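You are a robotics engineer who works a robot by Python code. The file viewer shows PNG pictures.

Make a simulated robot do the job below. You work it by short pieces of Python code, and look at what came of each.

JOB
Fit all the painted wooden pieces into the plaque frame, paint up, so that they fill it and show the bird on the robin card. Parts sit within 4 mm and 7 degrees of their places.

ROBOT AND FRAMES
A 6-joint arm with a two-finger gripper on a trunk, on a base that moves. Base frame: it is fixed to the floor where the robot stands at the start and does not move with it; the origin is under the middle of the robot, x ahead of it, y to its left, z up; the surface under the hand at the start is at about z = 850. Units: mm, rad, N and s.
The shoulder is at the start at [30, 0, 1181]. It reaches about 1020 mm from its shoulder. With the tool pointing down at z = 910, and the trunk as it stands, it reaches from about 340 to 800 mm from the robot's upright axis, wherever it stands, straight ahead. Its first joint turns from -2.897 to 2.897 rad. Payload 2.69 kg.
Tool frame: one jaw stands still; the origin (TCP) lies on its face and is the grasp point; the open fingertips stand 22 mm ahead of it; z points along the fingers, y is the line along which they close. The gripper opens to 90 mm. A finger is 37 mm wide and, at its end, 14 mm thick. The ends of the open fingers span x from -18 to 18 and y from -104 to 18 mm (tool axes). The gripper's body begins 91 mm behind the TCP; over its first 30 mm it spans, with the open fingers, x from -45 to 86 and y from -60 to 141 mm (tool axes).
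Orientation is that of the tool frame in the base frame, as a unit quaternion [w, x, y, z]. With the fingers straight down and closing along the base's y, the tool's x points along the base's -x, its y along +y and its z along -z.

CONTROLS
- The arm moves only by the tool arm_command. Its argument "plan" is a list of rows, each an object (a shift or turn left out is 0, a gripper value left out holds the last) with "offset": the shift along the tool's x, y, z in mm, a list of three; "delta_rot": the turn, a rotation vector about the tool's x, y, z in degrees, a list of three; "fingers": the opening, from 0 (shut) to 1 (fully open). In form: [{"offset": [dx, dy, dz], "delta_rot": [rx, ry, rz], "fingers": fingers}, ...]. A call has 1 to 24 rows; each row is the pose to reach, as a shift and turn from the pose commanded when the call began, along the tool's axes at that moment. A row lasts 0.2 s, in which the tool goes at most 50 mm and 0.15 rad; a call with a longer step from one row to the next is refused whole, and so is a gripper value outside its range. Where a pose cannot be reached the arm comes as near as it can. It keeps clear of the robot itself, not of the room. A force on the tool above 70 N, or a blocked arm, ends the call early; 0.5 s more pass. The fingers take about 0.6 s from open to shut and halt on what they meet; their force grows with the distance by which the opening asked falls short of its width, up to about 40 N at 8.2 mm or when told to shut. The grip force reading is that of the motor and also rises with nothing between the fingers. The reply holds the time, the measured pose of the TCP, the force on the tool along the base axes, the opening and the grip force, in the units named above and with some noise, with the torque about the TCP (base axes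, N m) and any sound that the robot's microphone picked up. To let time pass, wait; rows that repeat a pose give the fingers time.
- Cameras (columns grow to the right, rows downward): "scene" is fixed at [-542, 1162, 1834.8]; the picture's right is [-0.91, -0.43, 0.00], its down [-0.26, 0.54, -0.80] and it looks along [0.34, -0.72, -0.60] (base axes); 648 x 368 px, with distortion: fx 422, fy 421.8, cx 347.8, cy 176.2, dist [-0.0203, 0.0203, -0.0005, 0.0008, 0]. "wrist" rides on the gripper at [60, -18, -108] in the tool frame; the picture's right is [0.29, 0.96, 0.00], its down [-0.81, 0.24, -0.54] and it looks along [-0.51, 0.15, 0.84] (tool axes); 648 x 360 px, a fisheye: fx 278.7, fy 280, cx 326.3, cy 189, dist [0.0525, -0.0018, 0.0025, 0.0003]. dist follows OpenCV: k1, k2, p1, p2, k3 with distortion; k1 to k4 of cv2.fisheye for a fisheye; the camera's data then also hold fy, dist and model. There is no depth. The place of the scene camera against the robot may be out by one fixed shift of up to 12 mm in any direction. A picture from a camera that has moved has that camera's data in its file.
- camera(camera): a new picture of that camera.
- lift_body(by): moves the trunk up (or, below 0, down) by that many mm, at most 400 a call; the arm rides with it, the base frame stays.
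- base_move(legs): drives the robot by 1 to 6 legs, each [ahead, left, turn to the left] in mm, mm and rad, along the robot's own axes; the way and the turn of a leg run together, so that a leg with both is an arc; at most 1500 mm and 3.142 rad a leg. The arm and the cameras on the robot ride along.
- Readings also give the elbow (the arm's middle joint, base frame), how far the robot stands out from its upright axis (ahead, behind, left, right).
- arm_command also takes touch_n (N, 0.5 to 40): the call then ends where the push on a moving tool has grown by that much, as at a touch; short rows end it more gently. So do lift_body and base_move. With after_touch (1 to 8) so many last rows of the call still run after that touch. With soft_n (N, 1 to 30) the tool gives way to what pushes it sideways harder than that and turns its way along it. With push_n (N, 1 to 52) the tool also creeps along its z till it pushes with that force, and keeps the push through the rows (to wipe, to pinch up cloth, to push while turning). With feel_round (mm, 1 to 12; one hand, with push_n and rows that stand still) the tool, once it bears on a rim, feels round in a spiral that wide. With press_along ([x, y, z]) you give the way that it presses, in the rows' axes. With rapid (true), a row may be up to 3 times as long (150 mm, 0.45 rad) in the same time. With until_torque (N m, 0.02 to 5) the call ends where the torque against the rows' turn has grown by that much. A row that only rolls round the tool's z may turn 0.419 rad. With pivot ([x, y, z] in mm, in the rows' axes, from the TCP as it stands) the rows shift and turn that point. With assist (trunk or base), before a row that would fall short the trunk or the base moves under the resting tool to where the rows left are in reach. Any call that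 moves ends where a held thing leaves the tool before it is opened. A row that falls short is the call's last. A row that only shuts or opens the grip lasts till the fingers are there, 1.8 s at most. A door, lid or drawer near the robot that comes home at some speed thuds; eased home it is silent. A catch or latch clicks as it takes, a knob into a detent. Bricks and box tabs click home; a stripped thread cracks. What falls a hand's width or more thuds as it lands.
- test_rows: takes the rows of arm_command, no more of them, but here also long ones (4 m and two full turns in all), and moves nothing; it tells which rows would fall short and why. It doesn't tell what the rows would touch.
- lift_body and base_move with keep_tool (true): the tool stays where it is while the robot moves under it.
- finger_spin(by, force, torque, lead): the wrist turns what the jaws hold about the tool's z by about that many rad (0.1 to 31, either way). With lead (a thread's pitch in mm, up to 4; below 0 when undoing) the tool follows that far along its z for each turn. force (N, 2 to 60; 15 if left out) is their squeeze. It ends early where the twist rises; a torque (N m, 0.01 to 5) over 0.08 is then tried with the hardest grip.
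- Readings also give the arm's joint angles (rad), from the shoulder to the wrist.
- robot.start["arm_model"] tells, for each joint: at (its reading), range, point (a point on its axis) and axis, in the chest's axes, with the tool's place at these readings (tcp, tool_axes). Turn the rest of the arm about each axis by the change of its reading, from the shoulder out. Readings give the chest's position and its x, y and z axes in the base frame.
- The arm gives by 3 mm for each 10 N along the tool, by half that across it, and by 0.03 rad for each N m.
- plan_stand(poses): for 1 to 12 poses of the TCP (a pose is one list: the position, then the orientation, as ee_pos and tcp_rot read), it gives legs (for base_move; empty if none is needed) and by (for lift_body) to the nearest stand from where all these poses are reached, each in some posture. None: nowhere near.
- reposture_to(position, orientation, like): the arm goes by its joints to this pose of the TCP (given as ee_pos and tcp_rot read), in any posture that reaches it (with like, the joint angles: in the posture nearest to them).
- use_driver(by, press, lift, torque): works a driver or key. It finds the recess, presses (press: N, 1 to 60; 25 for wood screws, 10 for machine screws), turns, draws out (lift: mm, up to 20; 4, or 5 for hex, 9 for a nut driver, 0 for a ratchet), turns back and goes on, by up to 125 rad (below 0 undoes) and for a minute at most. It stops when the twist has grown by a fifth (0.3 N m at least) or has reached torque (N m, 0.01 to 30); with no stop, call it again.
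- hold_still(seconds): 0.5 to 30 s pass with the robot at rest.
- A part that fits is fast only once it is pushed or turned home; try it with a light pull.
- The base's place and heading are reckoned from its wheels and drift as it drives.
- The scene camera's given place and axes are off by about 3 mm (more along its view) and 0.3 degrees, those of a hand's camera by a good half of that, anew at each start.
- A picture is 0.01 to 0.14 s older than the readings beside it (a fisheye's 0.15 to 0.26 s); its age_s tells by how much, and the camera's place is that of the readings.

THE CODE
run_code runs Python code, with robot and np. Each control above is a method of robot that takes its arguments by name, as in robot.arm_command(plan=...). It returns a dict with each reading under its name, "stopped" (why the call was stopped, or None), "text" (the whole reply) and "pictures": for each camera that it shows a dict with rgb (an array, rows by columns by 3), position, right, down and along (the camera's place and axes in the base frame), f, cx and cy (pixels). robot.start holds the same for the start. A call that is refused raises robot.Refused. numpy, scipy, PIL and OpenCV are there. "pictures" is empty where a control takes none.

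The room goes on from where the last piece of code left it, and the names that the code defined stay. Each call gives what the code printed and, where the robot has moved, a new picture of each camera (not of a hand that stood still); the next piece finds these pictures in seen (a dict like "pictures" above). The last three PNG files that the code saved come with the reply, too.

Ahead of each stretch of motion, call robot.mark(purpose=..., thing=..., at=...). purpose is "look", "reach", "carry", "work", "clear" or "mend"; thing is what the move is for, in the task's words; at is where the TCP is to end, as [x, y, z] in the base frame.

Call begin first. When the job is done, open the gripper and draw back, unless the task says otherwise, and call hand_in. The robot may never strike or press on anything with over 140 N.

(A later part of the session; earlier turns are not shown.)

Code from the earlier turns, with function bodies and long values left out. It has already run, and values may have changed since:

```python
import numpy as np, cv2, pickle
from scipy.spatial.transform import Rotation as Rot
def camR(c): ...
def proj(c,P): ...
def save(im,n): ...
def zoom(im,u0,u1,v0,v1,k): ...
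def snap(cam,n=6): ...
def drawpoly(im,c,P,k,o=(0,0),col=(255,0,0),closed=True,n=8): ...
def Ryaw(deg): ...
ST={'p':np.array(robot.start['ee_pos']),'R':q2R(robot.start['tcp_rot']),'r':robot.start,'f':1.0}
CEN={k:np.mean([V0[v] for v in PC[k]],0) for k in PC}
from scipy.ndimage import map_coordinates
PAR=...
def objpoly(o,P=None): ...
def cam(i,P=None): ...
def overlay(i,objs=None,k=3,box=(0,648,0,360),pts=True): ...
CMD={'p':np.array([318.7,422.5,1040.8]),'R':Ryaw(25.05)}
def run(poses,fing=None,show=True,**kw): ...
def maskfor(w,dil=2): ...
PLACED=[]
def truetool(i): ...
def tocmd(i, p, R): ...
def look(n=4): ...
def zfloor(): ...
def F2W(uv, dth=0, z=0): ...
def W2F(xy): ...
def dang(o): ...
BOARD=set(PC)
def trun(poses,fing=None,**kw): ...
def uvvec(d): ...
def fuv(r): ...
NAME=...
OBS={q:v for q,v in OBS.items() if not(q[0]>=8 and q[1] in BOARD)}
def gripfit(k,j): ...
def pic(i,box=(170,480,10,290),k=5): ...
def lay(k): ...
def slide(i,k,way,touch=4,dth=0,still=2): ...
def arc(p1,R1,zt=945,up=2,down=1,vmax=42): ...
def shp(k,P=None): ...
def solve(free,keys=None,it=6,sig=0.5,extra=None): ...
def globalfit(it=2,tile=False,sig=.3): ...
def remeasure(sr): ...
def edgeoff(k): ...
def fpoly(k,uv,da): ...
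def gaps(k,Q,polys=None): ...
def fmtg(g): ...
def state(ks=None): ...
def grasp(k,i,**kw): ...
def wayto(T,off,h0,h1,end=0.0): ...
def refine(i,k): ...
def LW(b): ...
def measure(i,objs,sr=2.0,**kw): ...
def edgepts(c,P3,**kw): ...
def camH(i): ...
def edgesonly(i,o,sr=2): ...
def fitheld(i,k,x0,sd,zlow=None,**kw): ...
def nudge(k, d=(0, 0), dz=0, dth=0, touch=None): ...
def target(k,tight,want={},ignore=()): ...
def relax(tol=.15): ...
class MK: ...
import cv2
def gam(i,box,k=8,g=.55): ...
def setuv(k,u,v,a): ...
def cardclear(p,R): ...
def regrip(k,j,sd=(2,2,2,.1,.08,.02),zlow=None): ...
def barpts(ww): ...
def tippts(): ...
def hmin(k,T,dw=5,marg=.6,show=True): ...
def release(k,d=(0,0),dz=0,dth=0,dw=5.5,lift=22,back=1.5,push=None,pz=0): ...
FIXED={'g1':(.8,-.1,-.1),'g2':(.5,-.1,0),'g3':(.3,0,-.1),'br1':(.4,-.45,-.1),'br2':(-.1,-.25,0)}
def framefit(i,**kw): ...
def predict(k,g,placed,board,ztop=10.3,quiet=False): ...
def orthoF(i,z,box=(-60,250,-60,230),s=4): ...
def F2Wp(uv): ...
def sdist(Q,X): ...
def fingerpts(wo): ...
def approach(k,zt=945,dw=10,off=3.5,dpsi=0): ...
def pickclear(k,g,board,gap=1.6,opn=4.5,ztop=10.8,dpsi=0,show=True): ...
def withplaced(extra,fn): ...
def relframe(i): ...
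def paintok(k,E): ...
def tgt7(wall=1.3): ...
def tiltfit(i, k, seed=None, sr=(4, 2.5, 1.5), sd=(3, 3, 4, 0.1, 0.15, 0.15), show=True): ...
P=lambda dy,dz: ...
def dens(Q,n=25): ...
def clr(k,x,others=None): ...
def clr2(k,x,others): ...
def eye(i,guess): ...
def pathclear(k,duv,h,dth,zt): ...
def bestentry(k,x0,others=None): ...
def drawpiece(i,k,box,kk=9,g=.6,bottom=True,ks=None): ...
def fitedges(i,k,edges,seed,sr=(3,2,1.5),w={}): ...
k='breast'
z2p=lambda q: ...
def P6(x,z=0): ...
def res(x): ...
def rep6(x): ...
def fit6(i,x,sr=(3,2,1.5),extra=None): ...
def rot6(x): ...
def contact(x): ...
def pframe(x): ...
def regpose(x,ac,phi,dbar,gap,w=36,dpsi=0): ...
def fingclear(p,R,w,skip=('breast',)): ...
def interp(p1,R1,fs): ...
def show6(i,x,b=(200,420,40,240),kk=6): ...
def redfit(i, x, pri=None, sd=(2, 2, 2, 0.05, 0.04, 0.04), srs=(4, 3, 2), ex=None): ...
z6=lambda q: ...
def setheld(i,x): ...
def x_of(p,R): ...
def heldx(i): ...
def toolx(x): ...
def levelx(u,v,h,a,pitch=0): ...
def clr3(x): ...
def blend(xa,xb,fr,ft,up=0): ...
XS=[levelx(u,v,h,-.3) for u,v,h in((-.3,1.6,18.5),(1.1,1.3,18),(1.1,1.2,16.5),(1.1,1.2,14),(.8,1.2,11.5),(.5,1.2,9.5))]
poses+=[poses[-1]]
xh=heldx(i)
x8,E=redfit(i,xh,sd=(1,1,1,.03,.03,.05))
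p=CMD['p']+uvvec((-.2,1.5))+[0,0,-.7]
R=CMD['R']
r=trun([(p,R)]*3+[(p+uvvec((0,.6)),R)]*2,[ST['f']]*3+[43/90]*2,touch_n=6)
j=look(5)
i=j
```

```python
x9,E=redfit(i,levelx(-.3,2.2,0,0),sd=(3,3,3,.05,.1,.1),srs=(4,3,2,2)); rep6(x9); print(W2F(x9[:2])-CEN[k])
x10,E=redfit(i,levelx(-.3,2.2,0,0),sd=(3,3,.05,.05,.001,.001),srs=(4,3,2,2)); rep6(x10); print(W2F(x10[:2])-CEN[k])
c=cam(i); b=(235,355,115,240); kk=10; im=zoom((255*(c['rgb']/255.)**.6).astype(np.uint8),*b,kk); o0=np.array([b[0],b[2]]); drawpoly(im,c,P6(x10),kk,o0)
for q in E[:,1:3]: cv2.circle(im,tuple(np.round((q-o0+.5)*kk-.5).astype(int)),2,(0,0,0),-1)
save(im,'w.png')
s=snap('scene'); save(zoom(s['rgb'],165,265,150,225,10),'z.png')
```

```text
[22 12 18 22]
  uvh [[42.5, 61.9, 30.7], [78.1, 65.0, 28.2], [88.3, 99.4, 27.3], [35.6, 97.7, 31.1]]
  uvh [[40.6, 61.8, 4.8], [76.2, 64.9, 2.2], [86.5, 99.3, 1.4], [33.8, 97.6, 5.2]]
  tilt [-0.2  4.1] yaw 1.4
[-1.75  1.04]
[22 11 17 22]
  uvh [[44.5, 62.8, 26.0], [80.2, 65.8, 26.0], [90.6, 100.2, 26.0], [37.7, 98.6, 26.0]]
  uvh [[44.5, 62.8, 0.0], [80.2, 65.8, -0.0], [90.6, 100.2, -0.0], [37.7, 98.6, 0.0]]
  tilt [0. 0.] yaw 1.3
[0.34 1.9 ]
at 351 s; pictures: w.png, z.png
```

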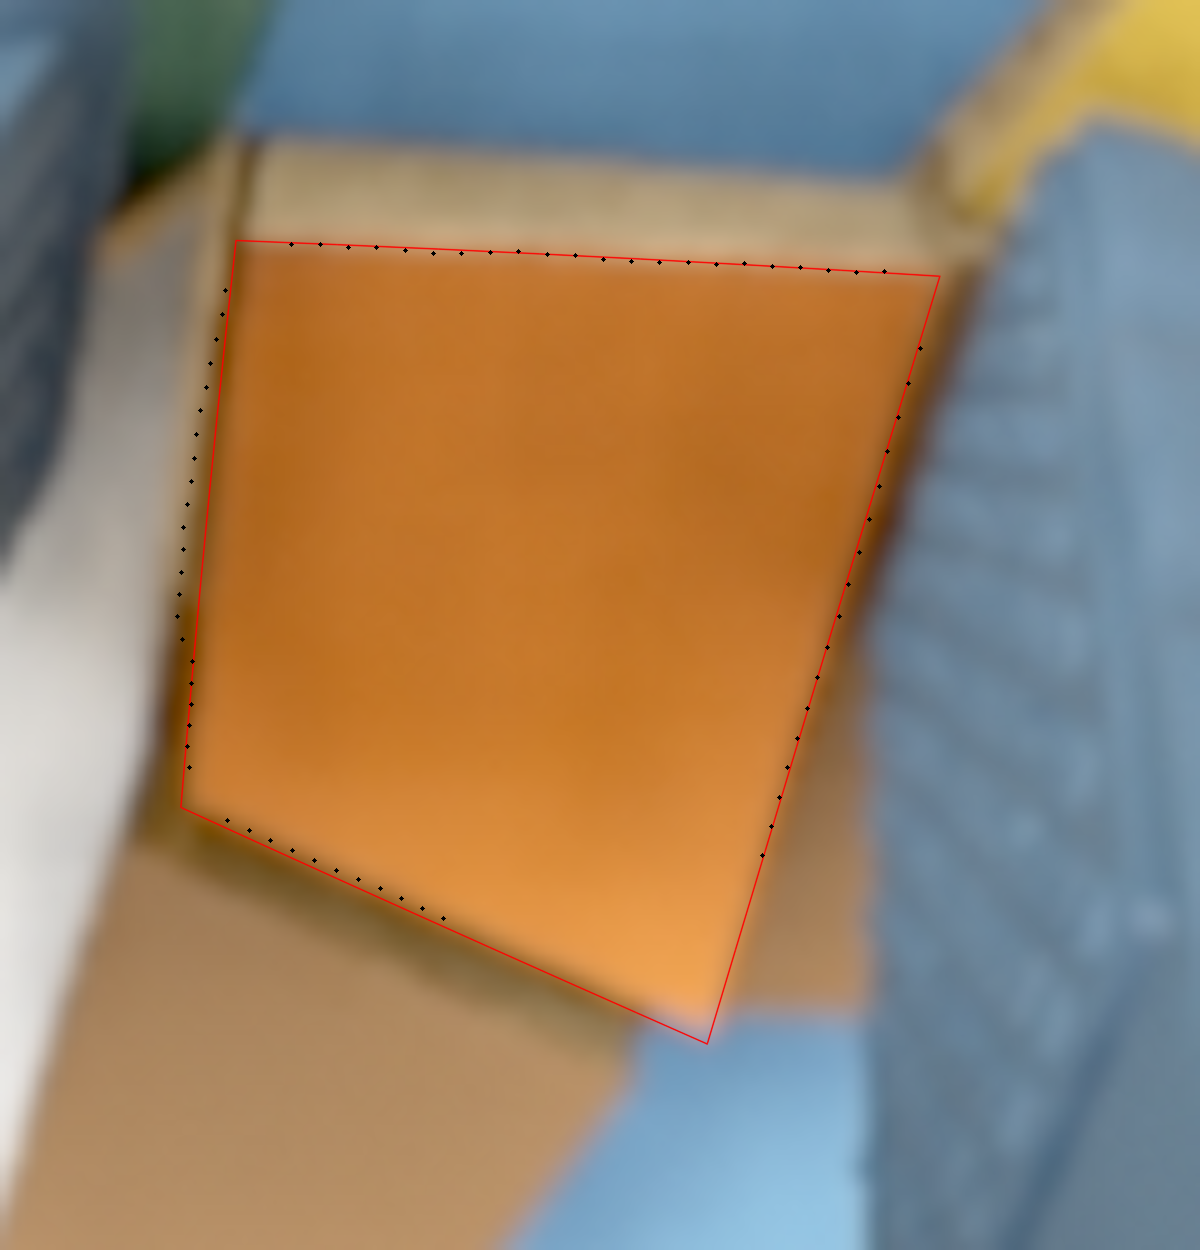

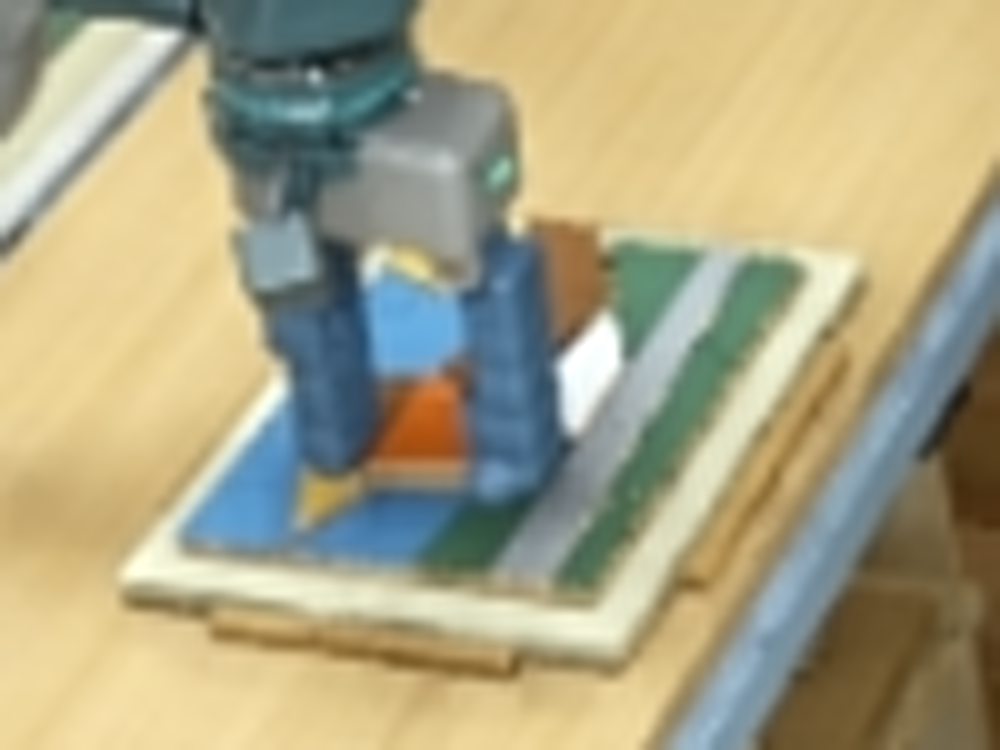

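```python
setuv('breast',.1,2.1,1.2); PLACED.append('breast'); FIXED['breast']=(.1,2.1,1.2)
pt,Rt=truetool(i); c0=cam(i); Rc_=Rt.T@camR(c0); tc=Rt.T@(c0['position']-pt); mk=maskfor(88)
def camat(p,R):
    c=dict(c0); M=R@Rc_; c.update(position=p+R@tc,right=M[:,0],down=M[:,1],along=M[:,2]); return c
G_=np.array([np.r_[F2W(np.array([u,v]))[:2],zfloor()+18] for u in np.linspace(0,190,12) for v in np.linspace(0,152,10)])
print(mk.shape,mk.dtype,mk[20,320],mk[300,360])
best=[]
for h in(130,160,190):
  for u in range(60,220,15):
    for v in range(90,220,15):
        p=np.r_[F2W(np.array([u,v]))[:2],zfloor()+h]; R=Ryaw(-75); q=proj(camat(p,R),G_).round().astype(int); ok=(q[:,0]>0)&(q[:,0]<647)&(q[:,1]>0)&(q[:,1]<359)
        vis=np.zeros(len(q),bool); vis[ok]=mk[q[ok,1],q[ok,0]]==mk[20,320]; best.append((round(vis.mean(),2),h,u,v,round(cardclear(p,R))))
for h in(130,160,190): print(sorted([b for b in best if b[1]==h])[-3:])
```

```text
(360, 648) uint8 0 1
[(np.float64(0.61), 130, 210, 150, 178), (np.float64(0.62), 130, 210, 120, 208), (np.float64(0.64), 130, 210, 135, 193)]
[(np.float64(0.64), 160, 210, 150, 195), (np.float64(0.66), 160, 210, 120, 225), (np.float64(0.68), 160, 210, 135, 210)]
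[(np.float64(0.67), 190, 210, 150, 213), (np.float64(0.68), 190, 210, 120, 243), (np.float64(0.69), 190, 210, 135, 228)]
at 351 s; pictures: none, as the robot has not moved
```

```python
p1=np.r_[F2W(np.array([165.,140.]))[:2],zfloor()+160]; R1=Ryaw(-75); p0=CMD['p'].copy(); R0=CMD['R']; rv=Rot.from_matrix(R1@R0.T).as_rotvec()
fz=[.07,.25,.48,.7,.87,.97,1,1]; fx=[0,.03,.18,.44,.72,.92,1,1]
poses=[(np.r_[p0[:2]+(p1-p0)[:2]*a,p0[2]+(p1-p0)[2]*b],Rot.from_rotvec(rv*a).as_matrix()@R0) for a,b in zip(fx,fz)]
robot.mark(purpose='clear',thing=NAME[k],at=p1.tolist())
r=run(poses,[43/90]*2+[1]*6)
j=look(5); PAR['v%d'%j]=PAR['v%d'%i].copy(); framefit(j,sr0=4); i=j
save(zoom(cam(i)['rgb'],80,400,0,260,5),'z.png'); save(overlay(i,[o for a,o in OBS if a==i],k=5,box=(80,400,0,260)),'w.png')
```

```text
t 352.6 p [473.2, 250.2, 1029.2] yaw -75.05 tilt [-0.11  0.23] F [0.1, -0.9, -0.2] w 89.5 ff 0.0 q7 1.819 stop None []
 view 130 tool [ 474.    250.83 1029.63] yaw -75.04 tilt [0.01 0.3 ] | -cmd [-3.05  0.   -1.45] [ 0.3  -0.01 -0.04] | read-cam [-0.8  -0.63 -0.43]
 frame fit [  0.41 467.  ] dv [-0.9  3.1 -1.2] [ 0.12 -0.03 -0.17]
  g3 [0.3 0. ] -0.1°(41); g2 [ 0.5 -0.1] 0.0°(8); br2 [-0.1 -0.2] 0.0°(86); g5 [ 1.1 -0.1] 0.0°(18); s4 [-1.7  2.8] -0.4°(28); s6 [0.5 2.7] -0.2°(18); sun [0.7 2.9] -0.2°(69); tail [0.8 3.3] 0.0°(66); head [-1.   1.9] -0.6°(10); belly [ 0.3 -0.5] -0.3°(21); wing [ 1.1 -0.5] 0.5°(41); breast [0.1 2.1] 1.2°(3)
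at 353 s; pictures: scene, wrist, z.png, w.png
```

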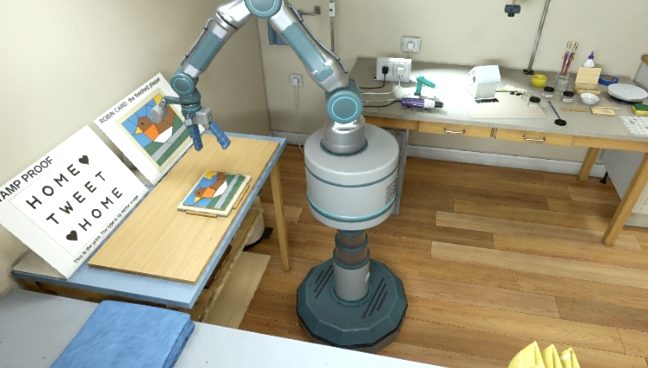

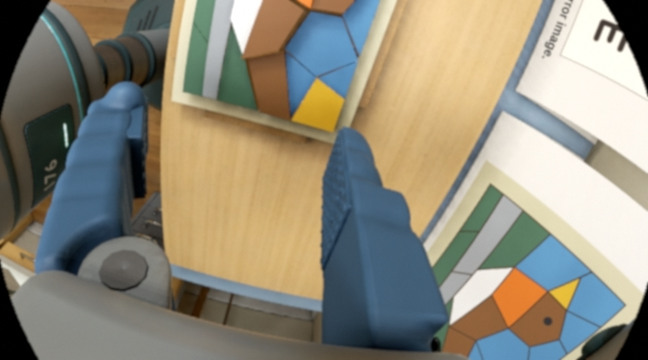

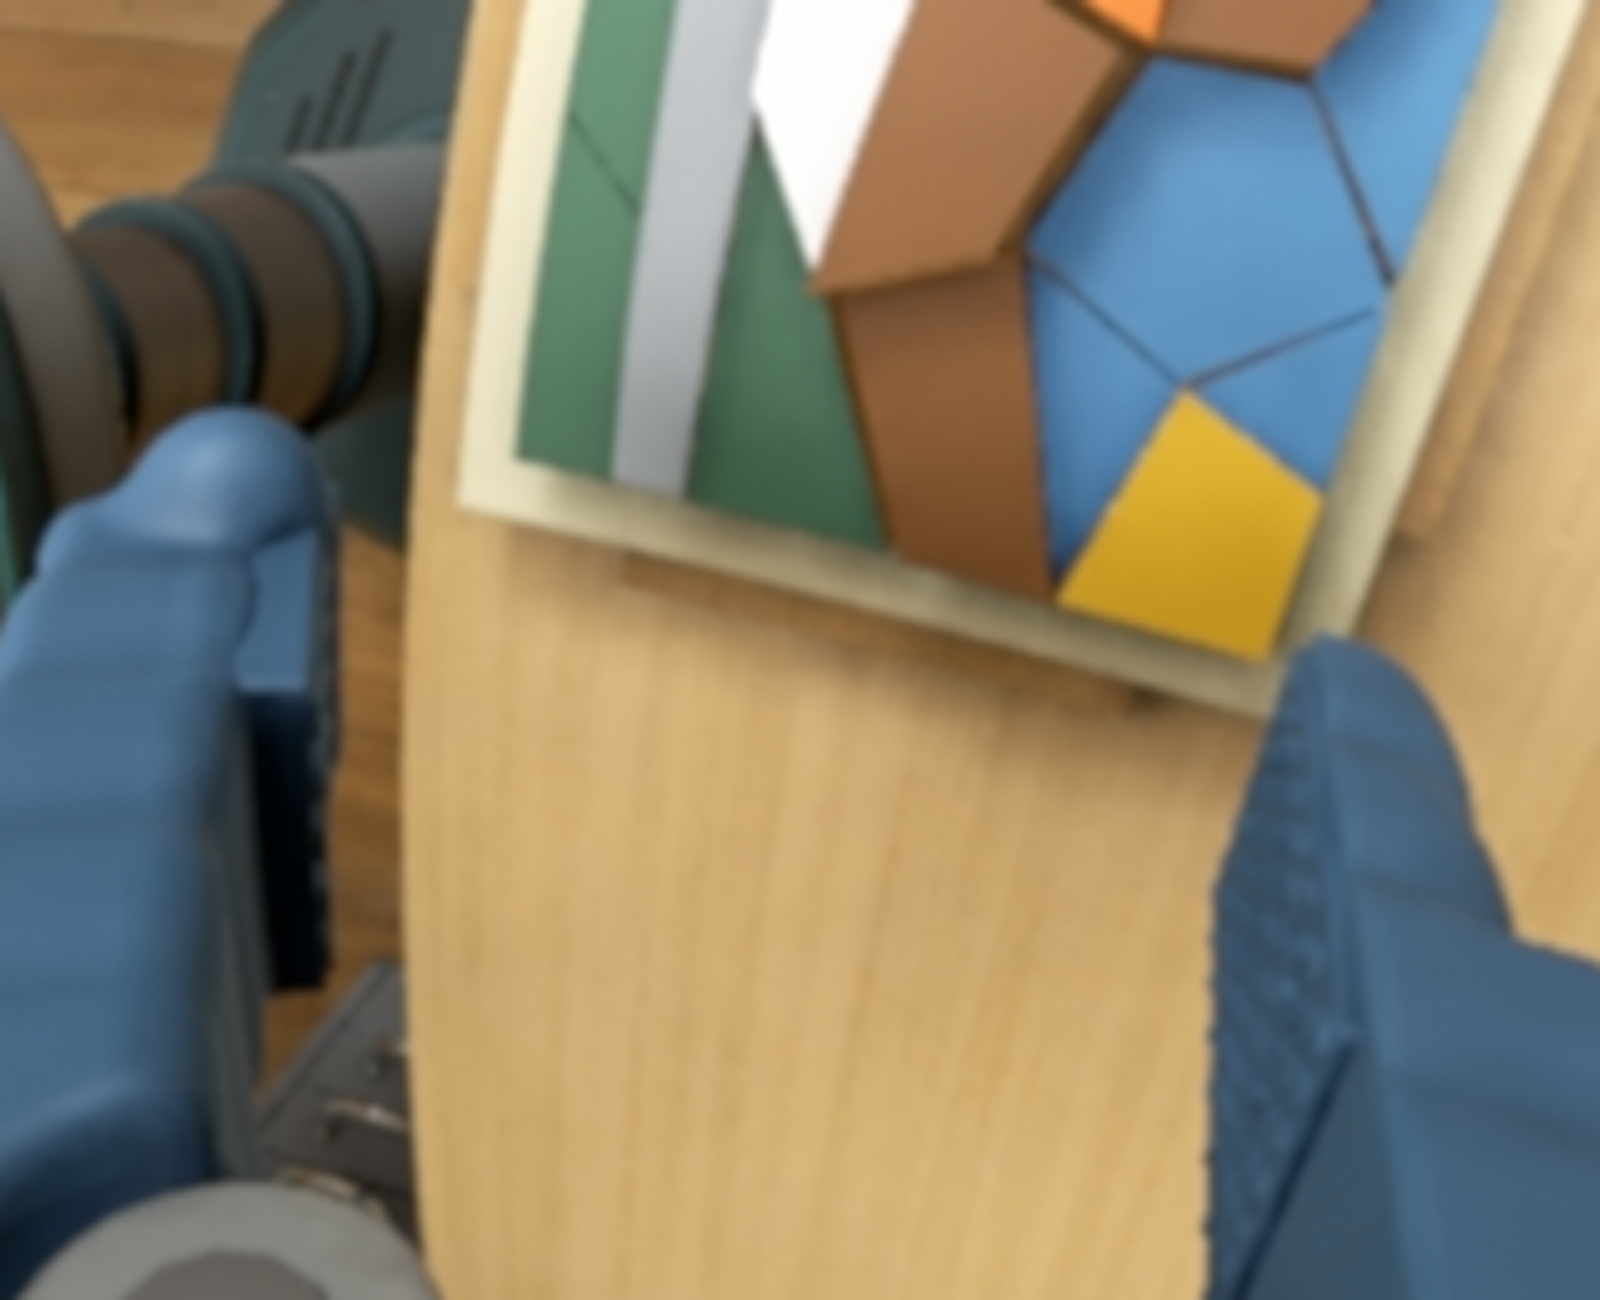

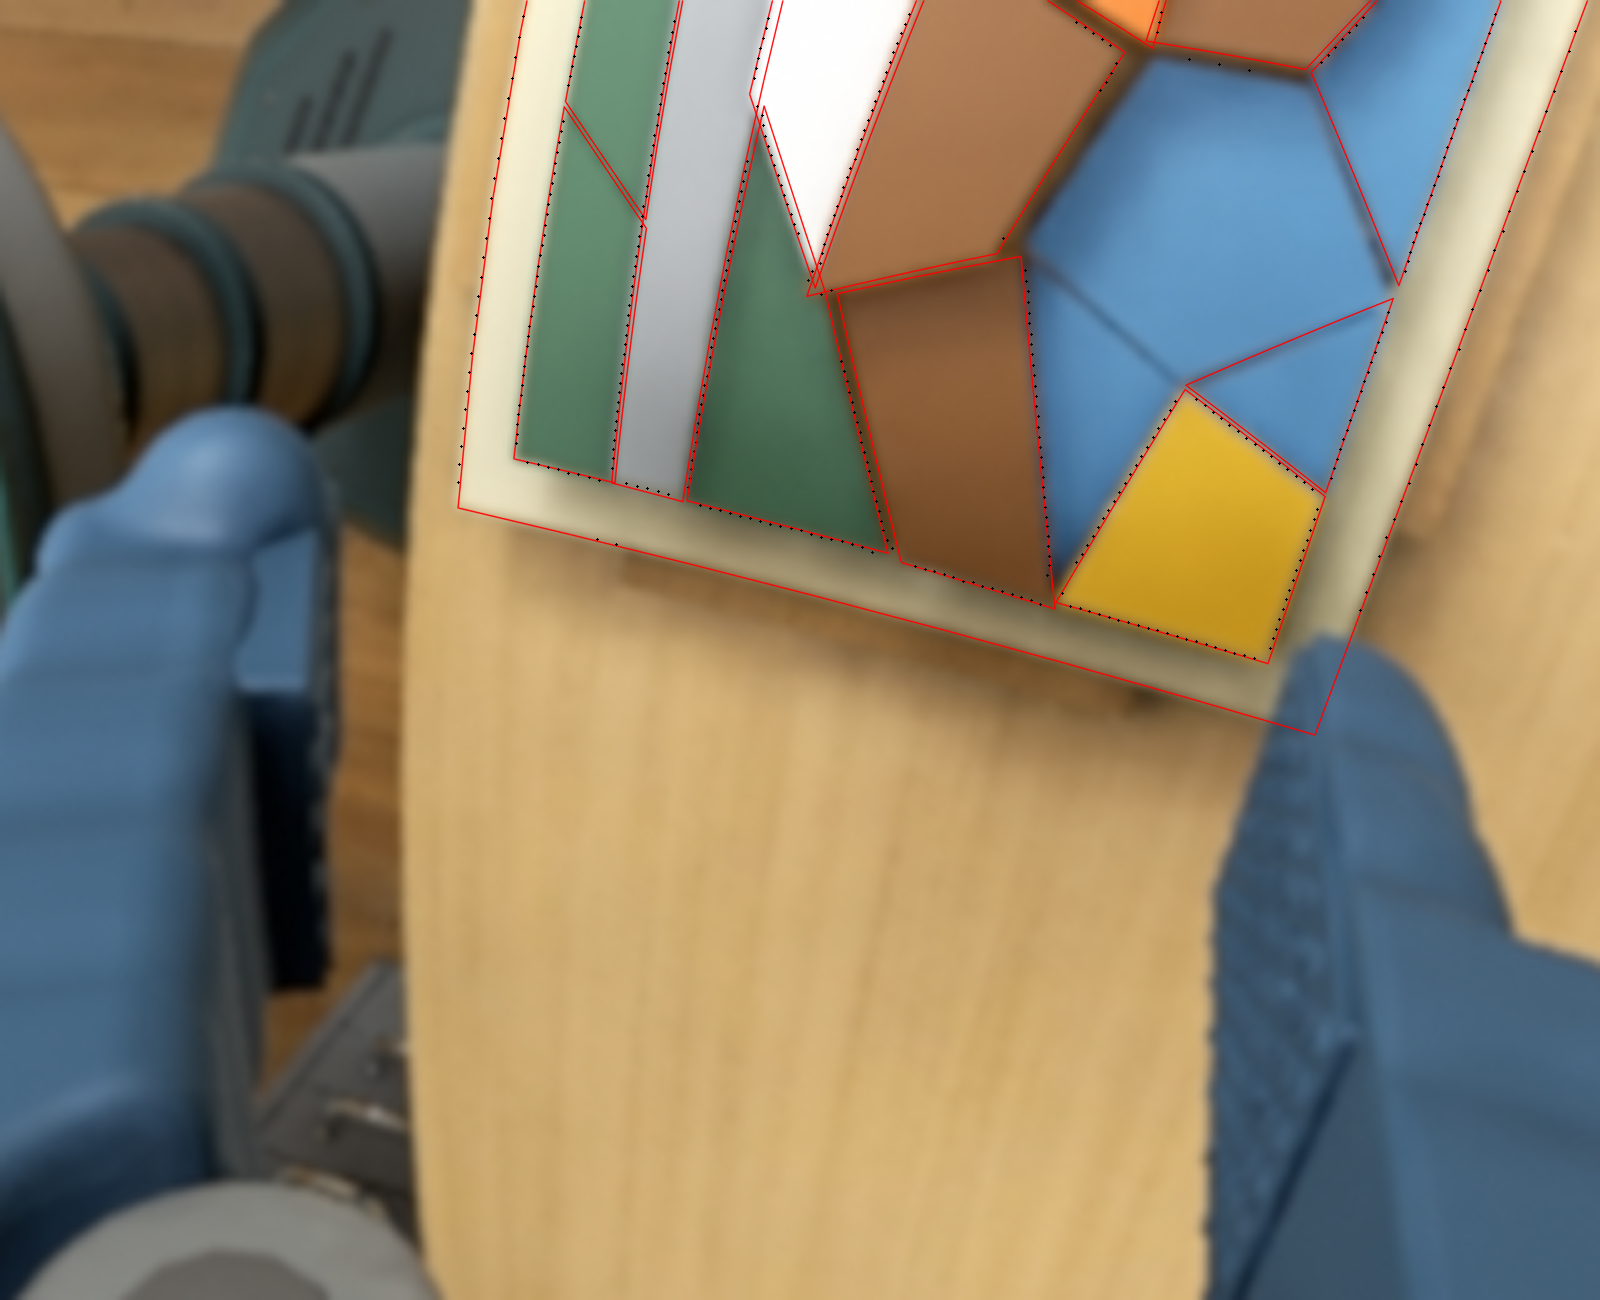

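```python
ss=[snap('scene') for _ in range(6)]; s=dict(ss[0]); s['rgb']=np.mean([q['rgb'] for q in ss],0).round().astype(np.uint8)
b=(170,260,160,225); kk=14; o0=np.array([b[0],b[2]])
# shift of the scene camera from the frame's outline
best=None; g=s['rgb'].astype(float)
def score(d):
    t=0
    for o in('sun','belly','beak','g4','g5','tail'):
        Q=objpoly(o); q=proj(s,dens(Q,12))+d; cq=q.mean(0); n_=np.roll(q,-1,0)-np.roll(q,1,0); n_=np.c_[n_[:,1],-n_[:,0]]; n_/=np.linalg.norm(n_,axis=1)[:,None]
        f=lambda P:np.stack([map_coordinates(g[...,ch],[P[:,1],P[:,0]],order=1) for ch in range(3)],1); t+=np.linalg.norm(f(q+n_*.6)-f(q-n_*.6),axis=1).mean()
    return t
best=max((score(np.array([dx,dy])),dx,dy) for dx in np.arange(-5,5.1,.25) for dy in np.arange(-5,5.1,.25)); d=np.array(best[1:]); print(d)
im=zoom(s['rgb'],*b,kk); raw=im.copy()
for o in PLACED+['fo']:
    q=(proj(s,objpoly(o))+d-o0+.5)*kk-.5; cv2.polylines(im,[np.round(q).astype(np.int32)],True,(255,0,255) if o=='breast' else (255,0,0),1,cv2.LINE_AA)
save(raw,'z.png'); save(im,'w.png')
print(len(PLACED),BOARD)
for o in PLACED:
    off=W2F(PAR['p_'+o])-CEN[o]-CEN[o]*[.004,.0154]; print('%-7s'%o,off.round(1),'%.1f mm'%np.linalg.norm(off),'%.1f deg'%dang(o))
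# breast's left edge: step over s1 from view 129 and the scene
for dz in(0,3,5):
    Q=objpoly('breast').copy(); Q[:,2]+=dz; print(dz,((proj(s,Q[[0,3]])+d-o0+.5)*kk-.5).round(0).tolist())
```

```text
[ 2. -1.]
21 set()
g1      [ 0.7 -0.2] 0.7 mm -0.1 deg
g3      [-0.3 -0.1] 0.3 mm -0.1 deg
g2      [ 0.2 -0.2] 0.3 mm 0.0 deg
br1     [ 0.2 -0.8] 0.9 mm -0.1 deg
br2     [-0.6 -0.6] 0.9 mm 0.0 deg
g4      [ 0.3 -1.1] 1.1 mm -0.2 deg
g5      [ 0.4 -0.9] 1.0 mm 0.0 deg
s1      [-0.1 -1.2] 1.2 mm -0.2 deg
s2      [0.  0.5] 0.5 mm -0.1 deg
s3      [-1.8  0.4] 1.9 mm -0.2 deg
s4      [-2.   0.7] 2.1 mm -0.4 deg
s6      [0.  0.6] 0.6 mm -0.2 deg
sun     [0.1 0.9] 0.9 mm -0.2 deg
s7      [-0.2  2. ] 2.0 mm 0.2 deg
tail    [0.1 2.1] 2.1 mm 0.0 deg
s5      [0. 1.] 1.0 mm -0.4 deg
beak    [-2.3 -0.1] 2.3 mm 0.1 deg
head    [-1.2  0.2] 1.2 mm -0.6 deg
belly   [-0.1 -1.3] 1.3 mm -0.3 deg
wing    [ 0.7 -1.6] 1.8 mm 0.5 deg
breast  [-0.1  0.9] 0.9 mm 1.2 deg
0 [[581.0, 509.0], [436.0, 509.0]]
3 [[579.0, 500.0], [433.0, 499.0]]
5 [[577.0, 494.0], [431.0, 493.0]]
at 353 s; pictures: z.png, w.png
```

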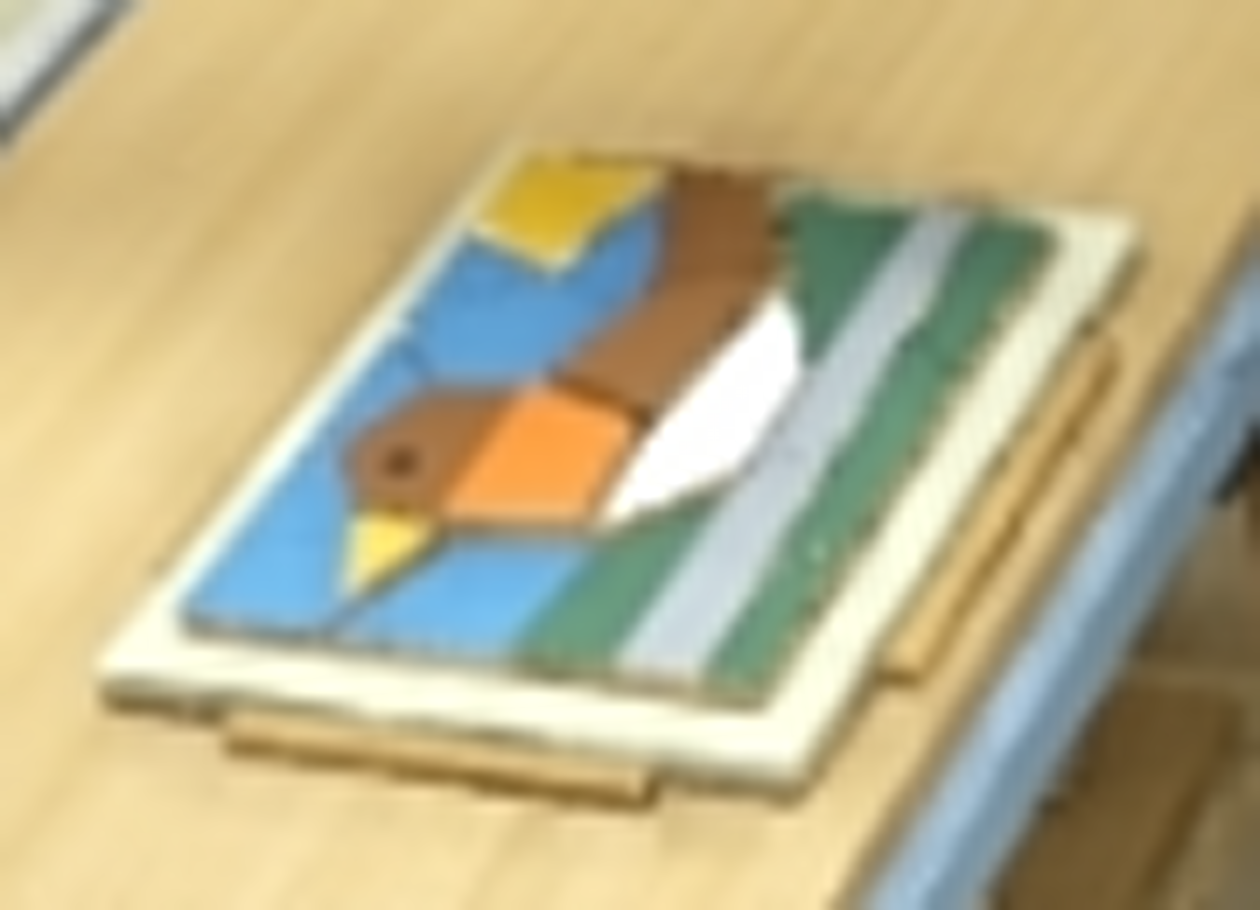

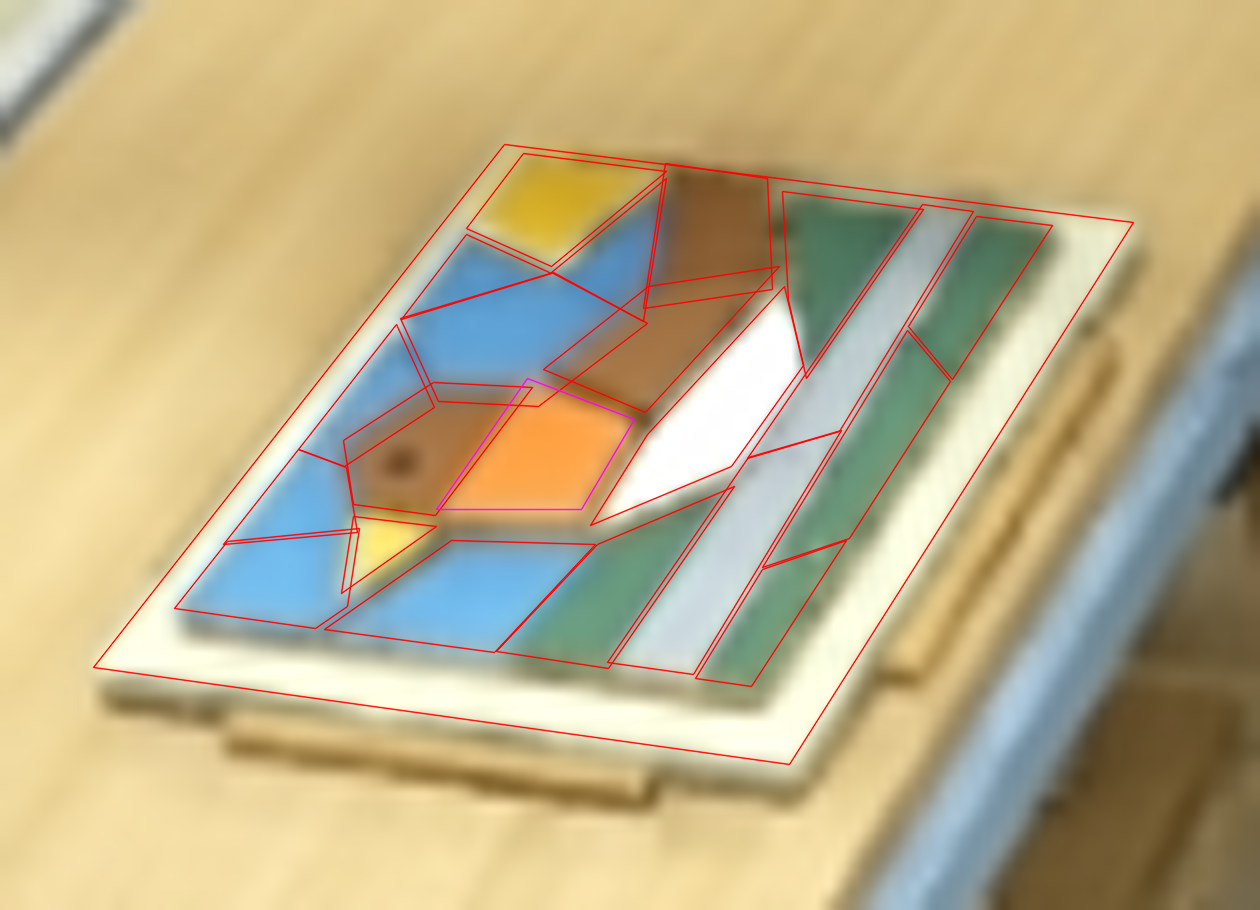

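Request:
hand_in()

```text
Handed in.
```

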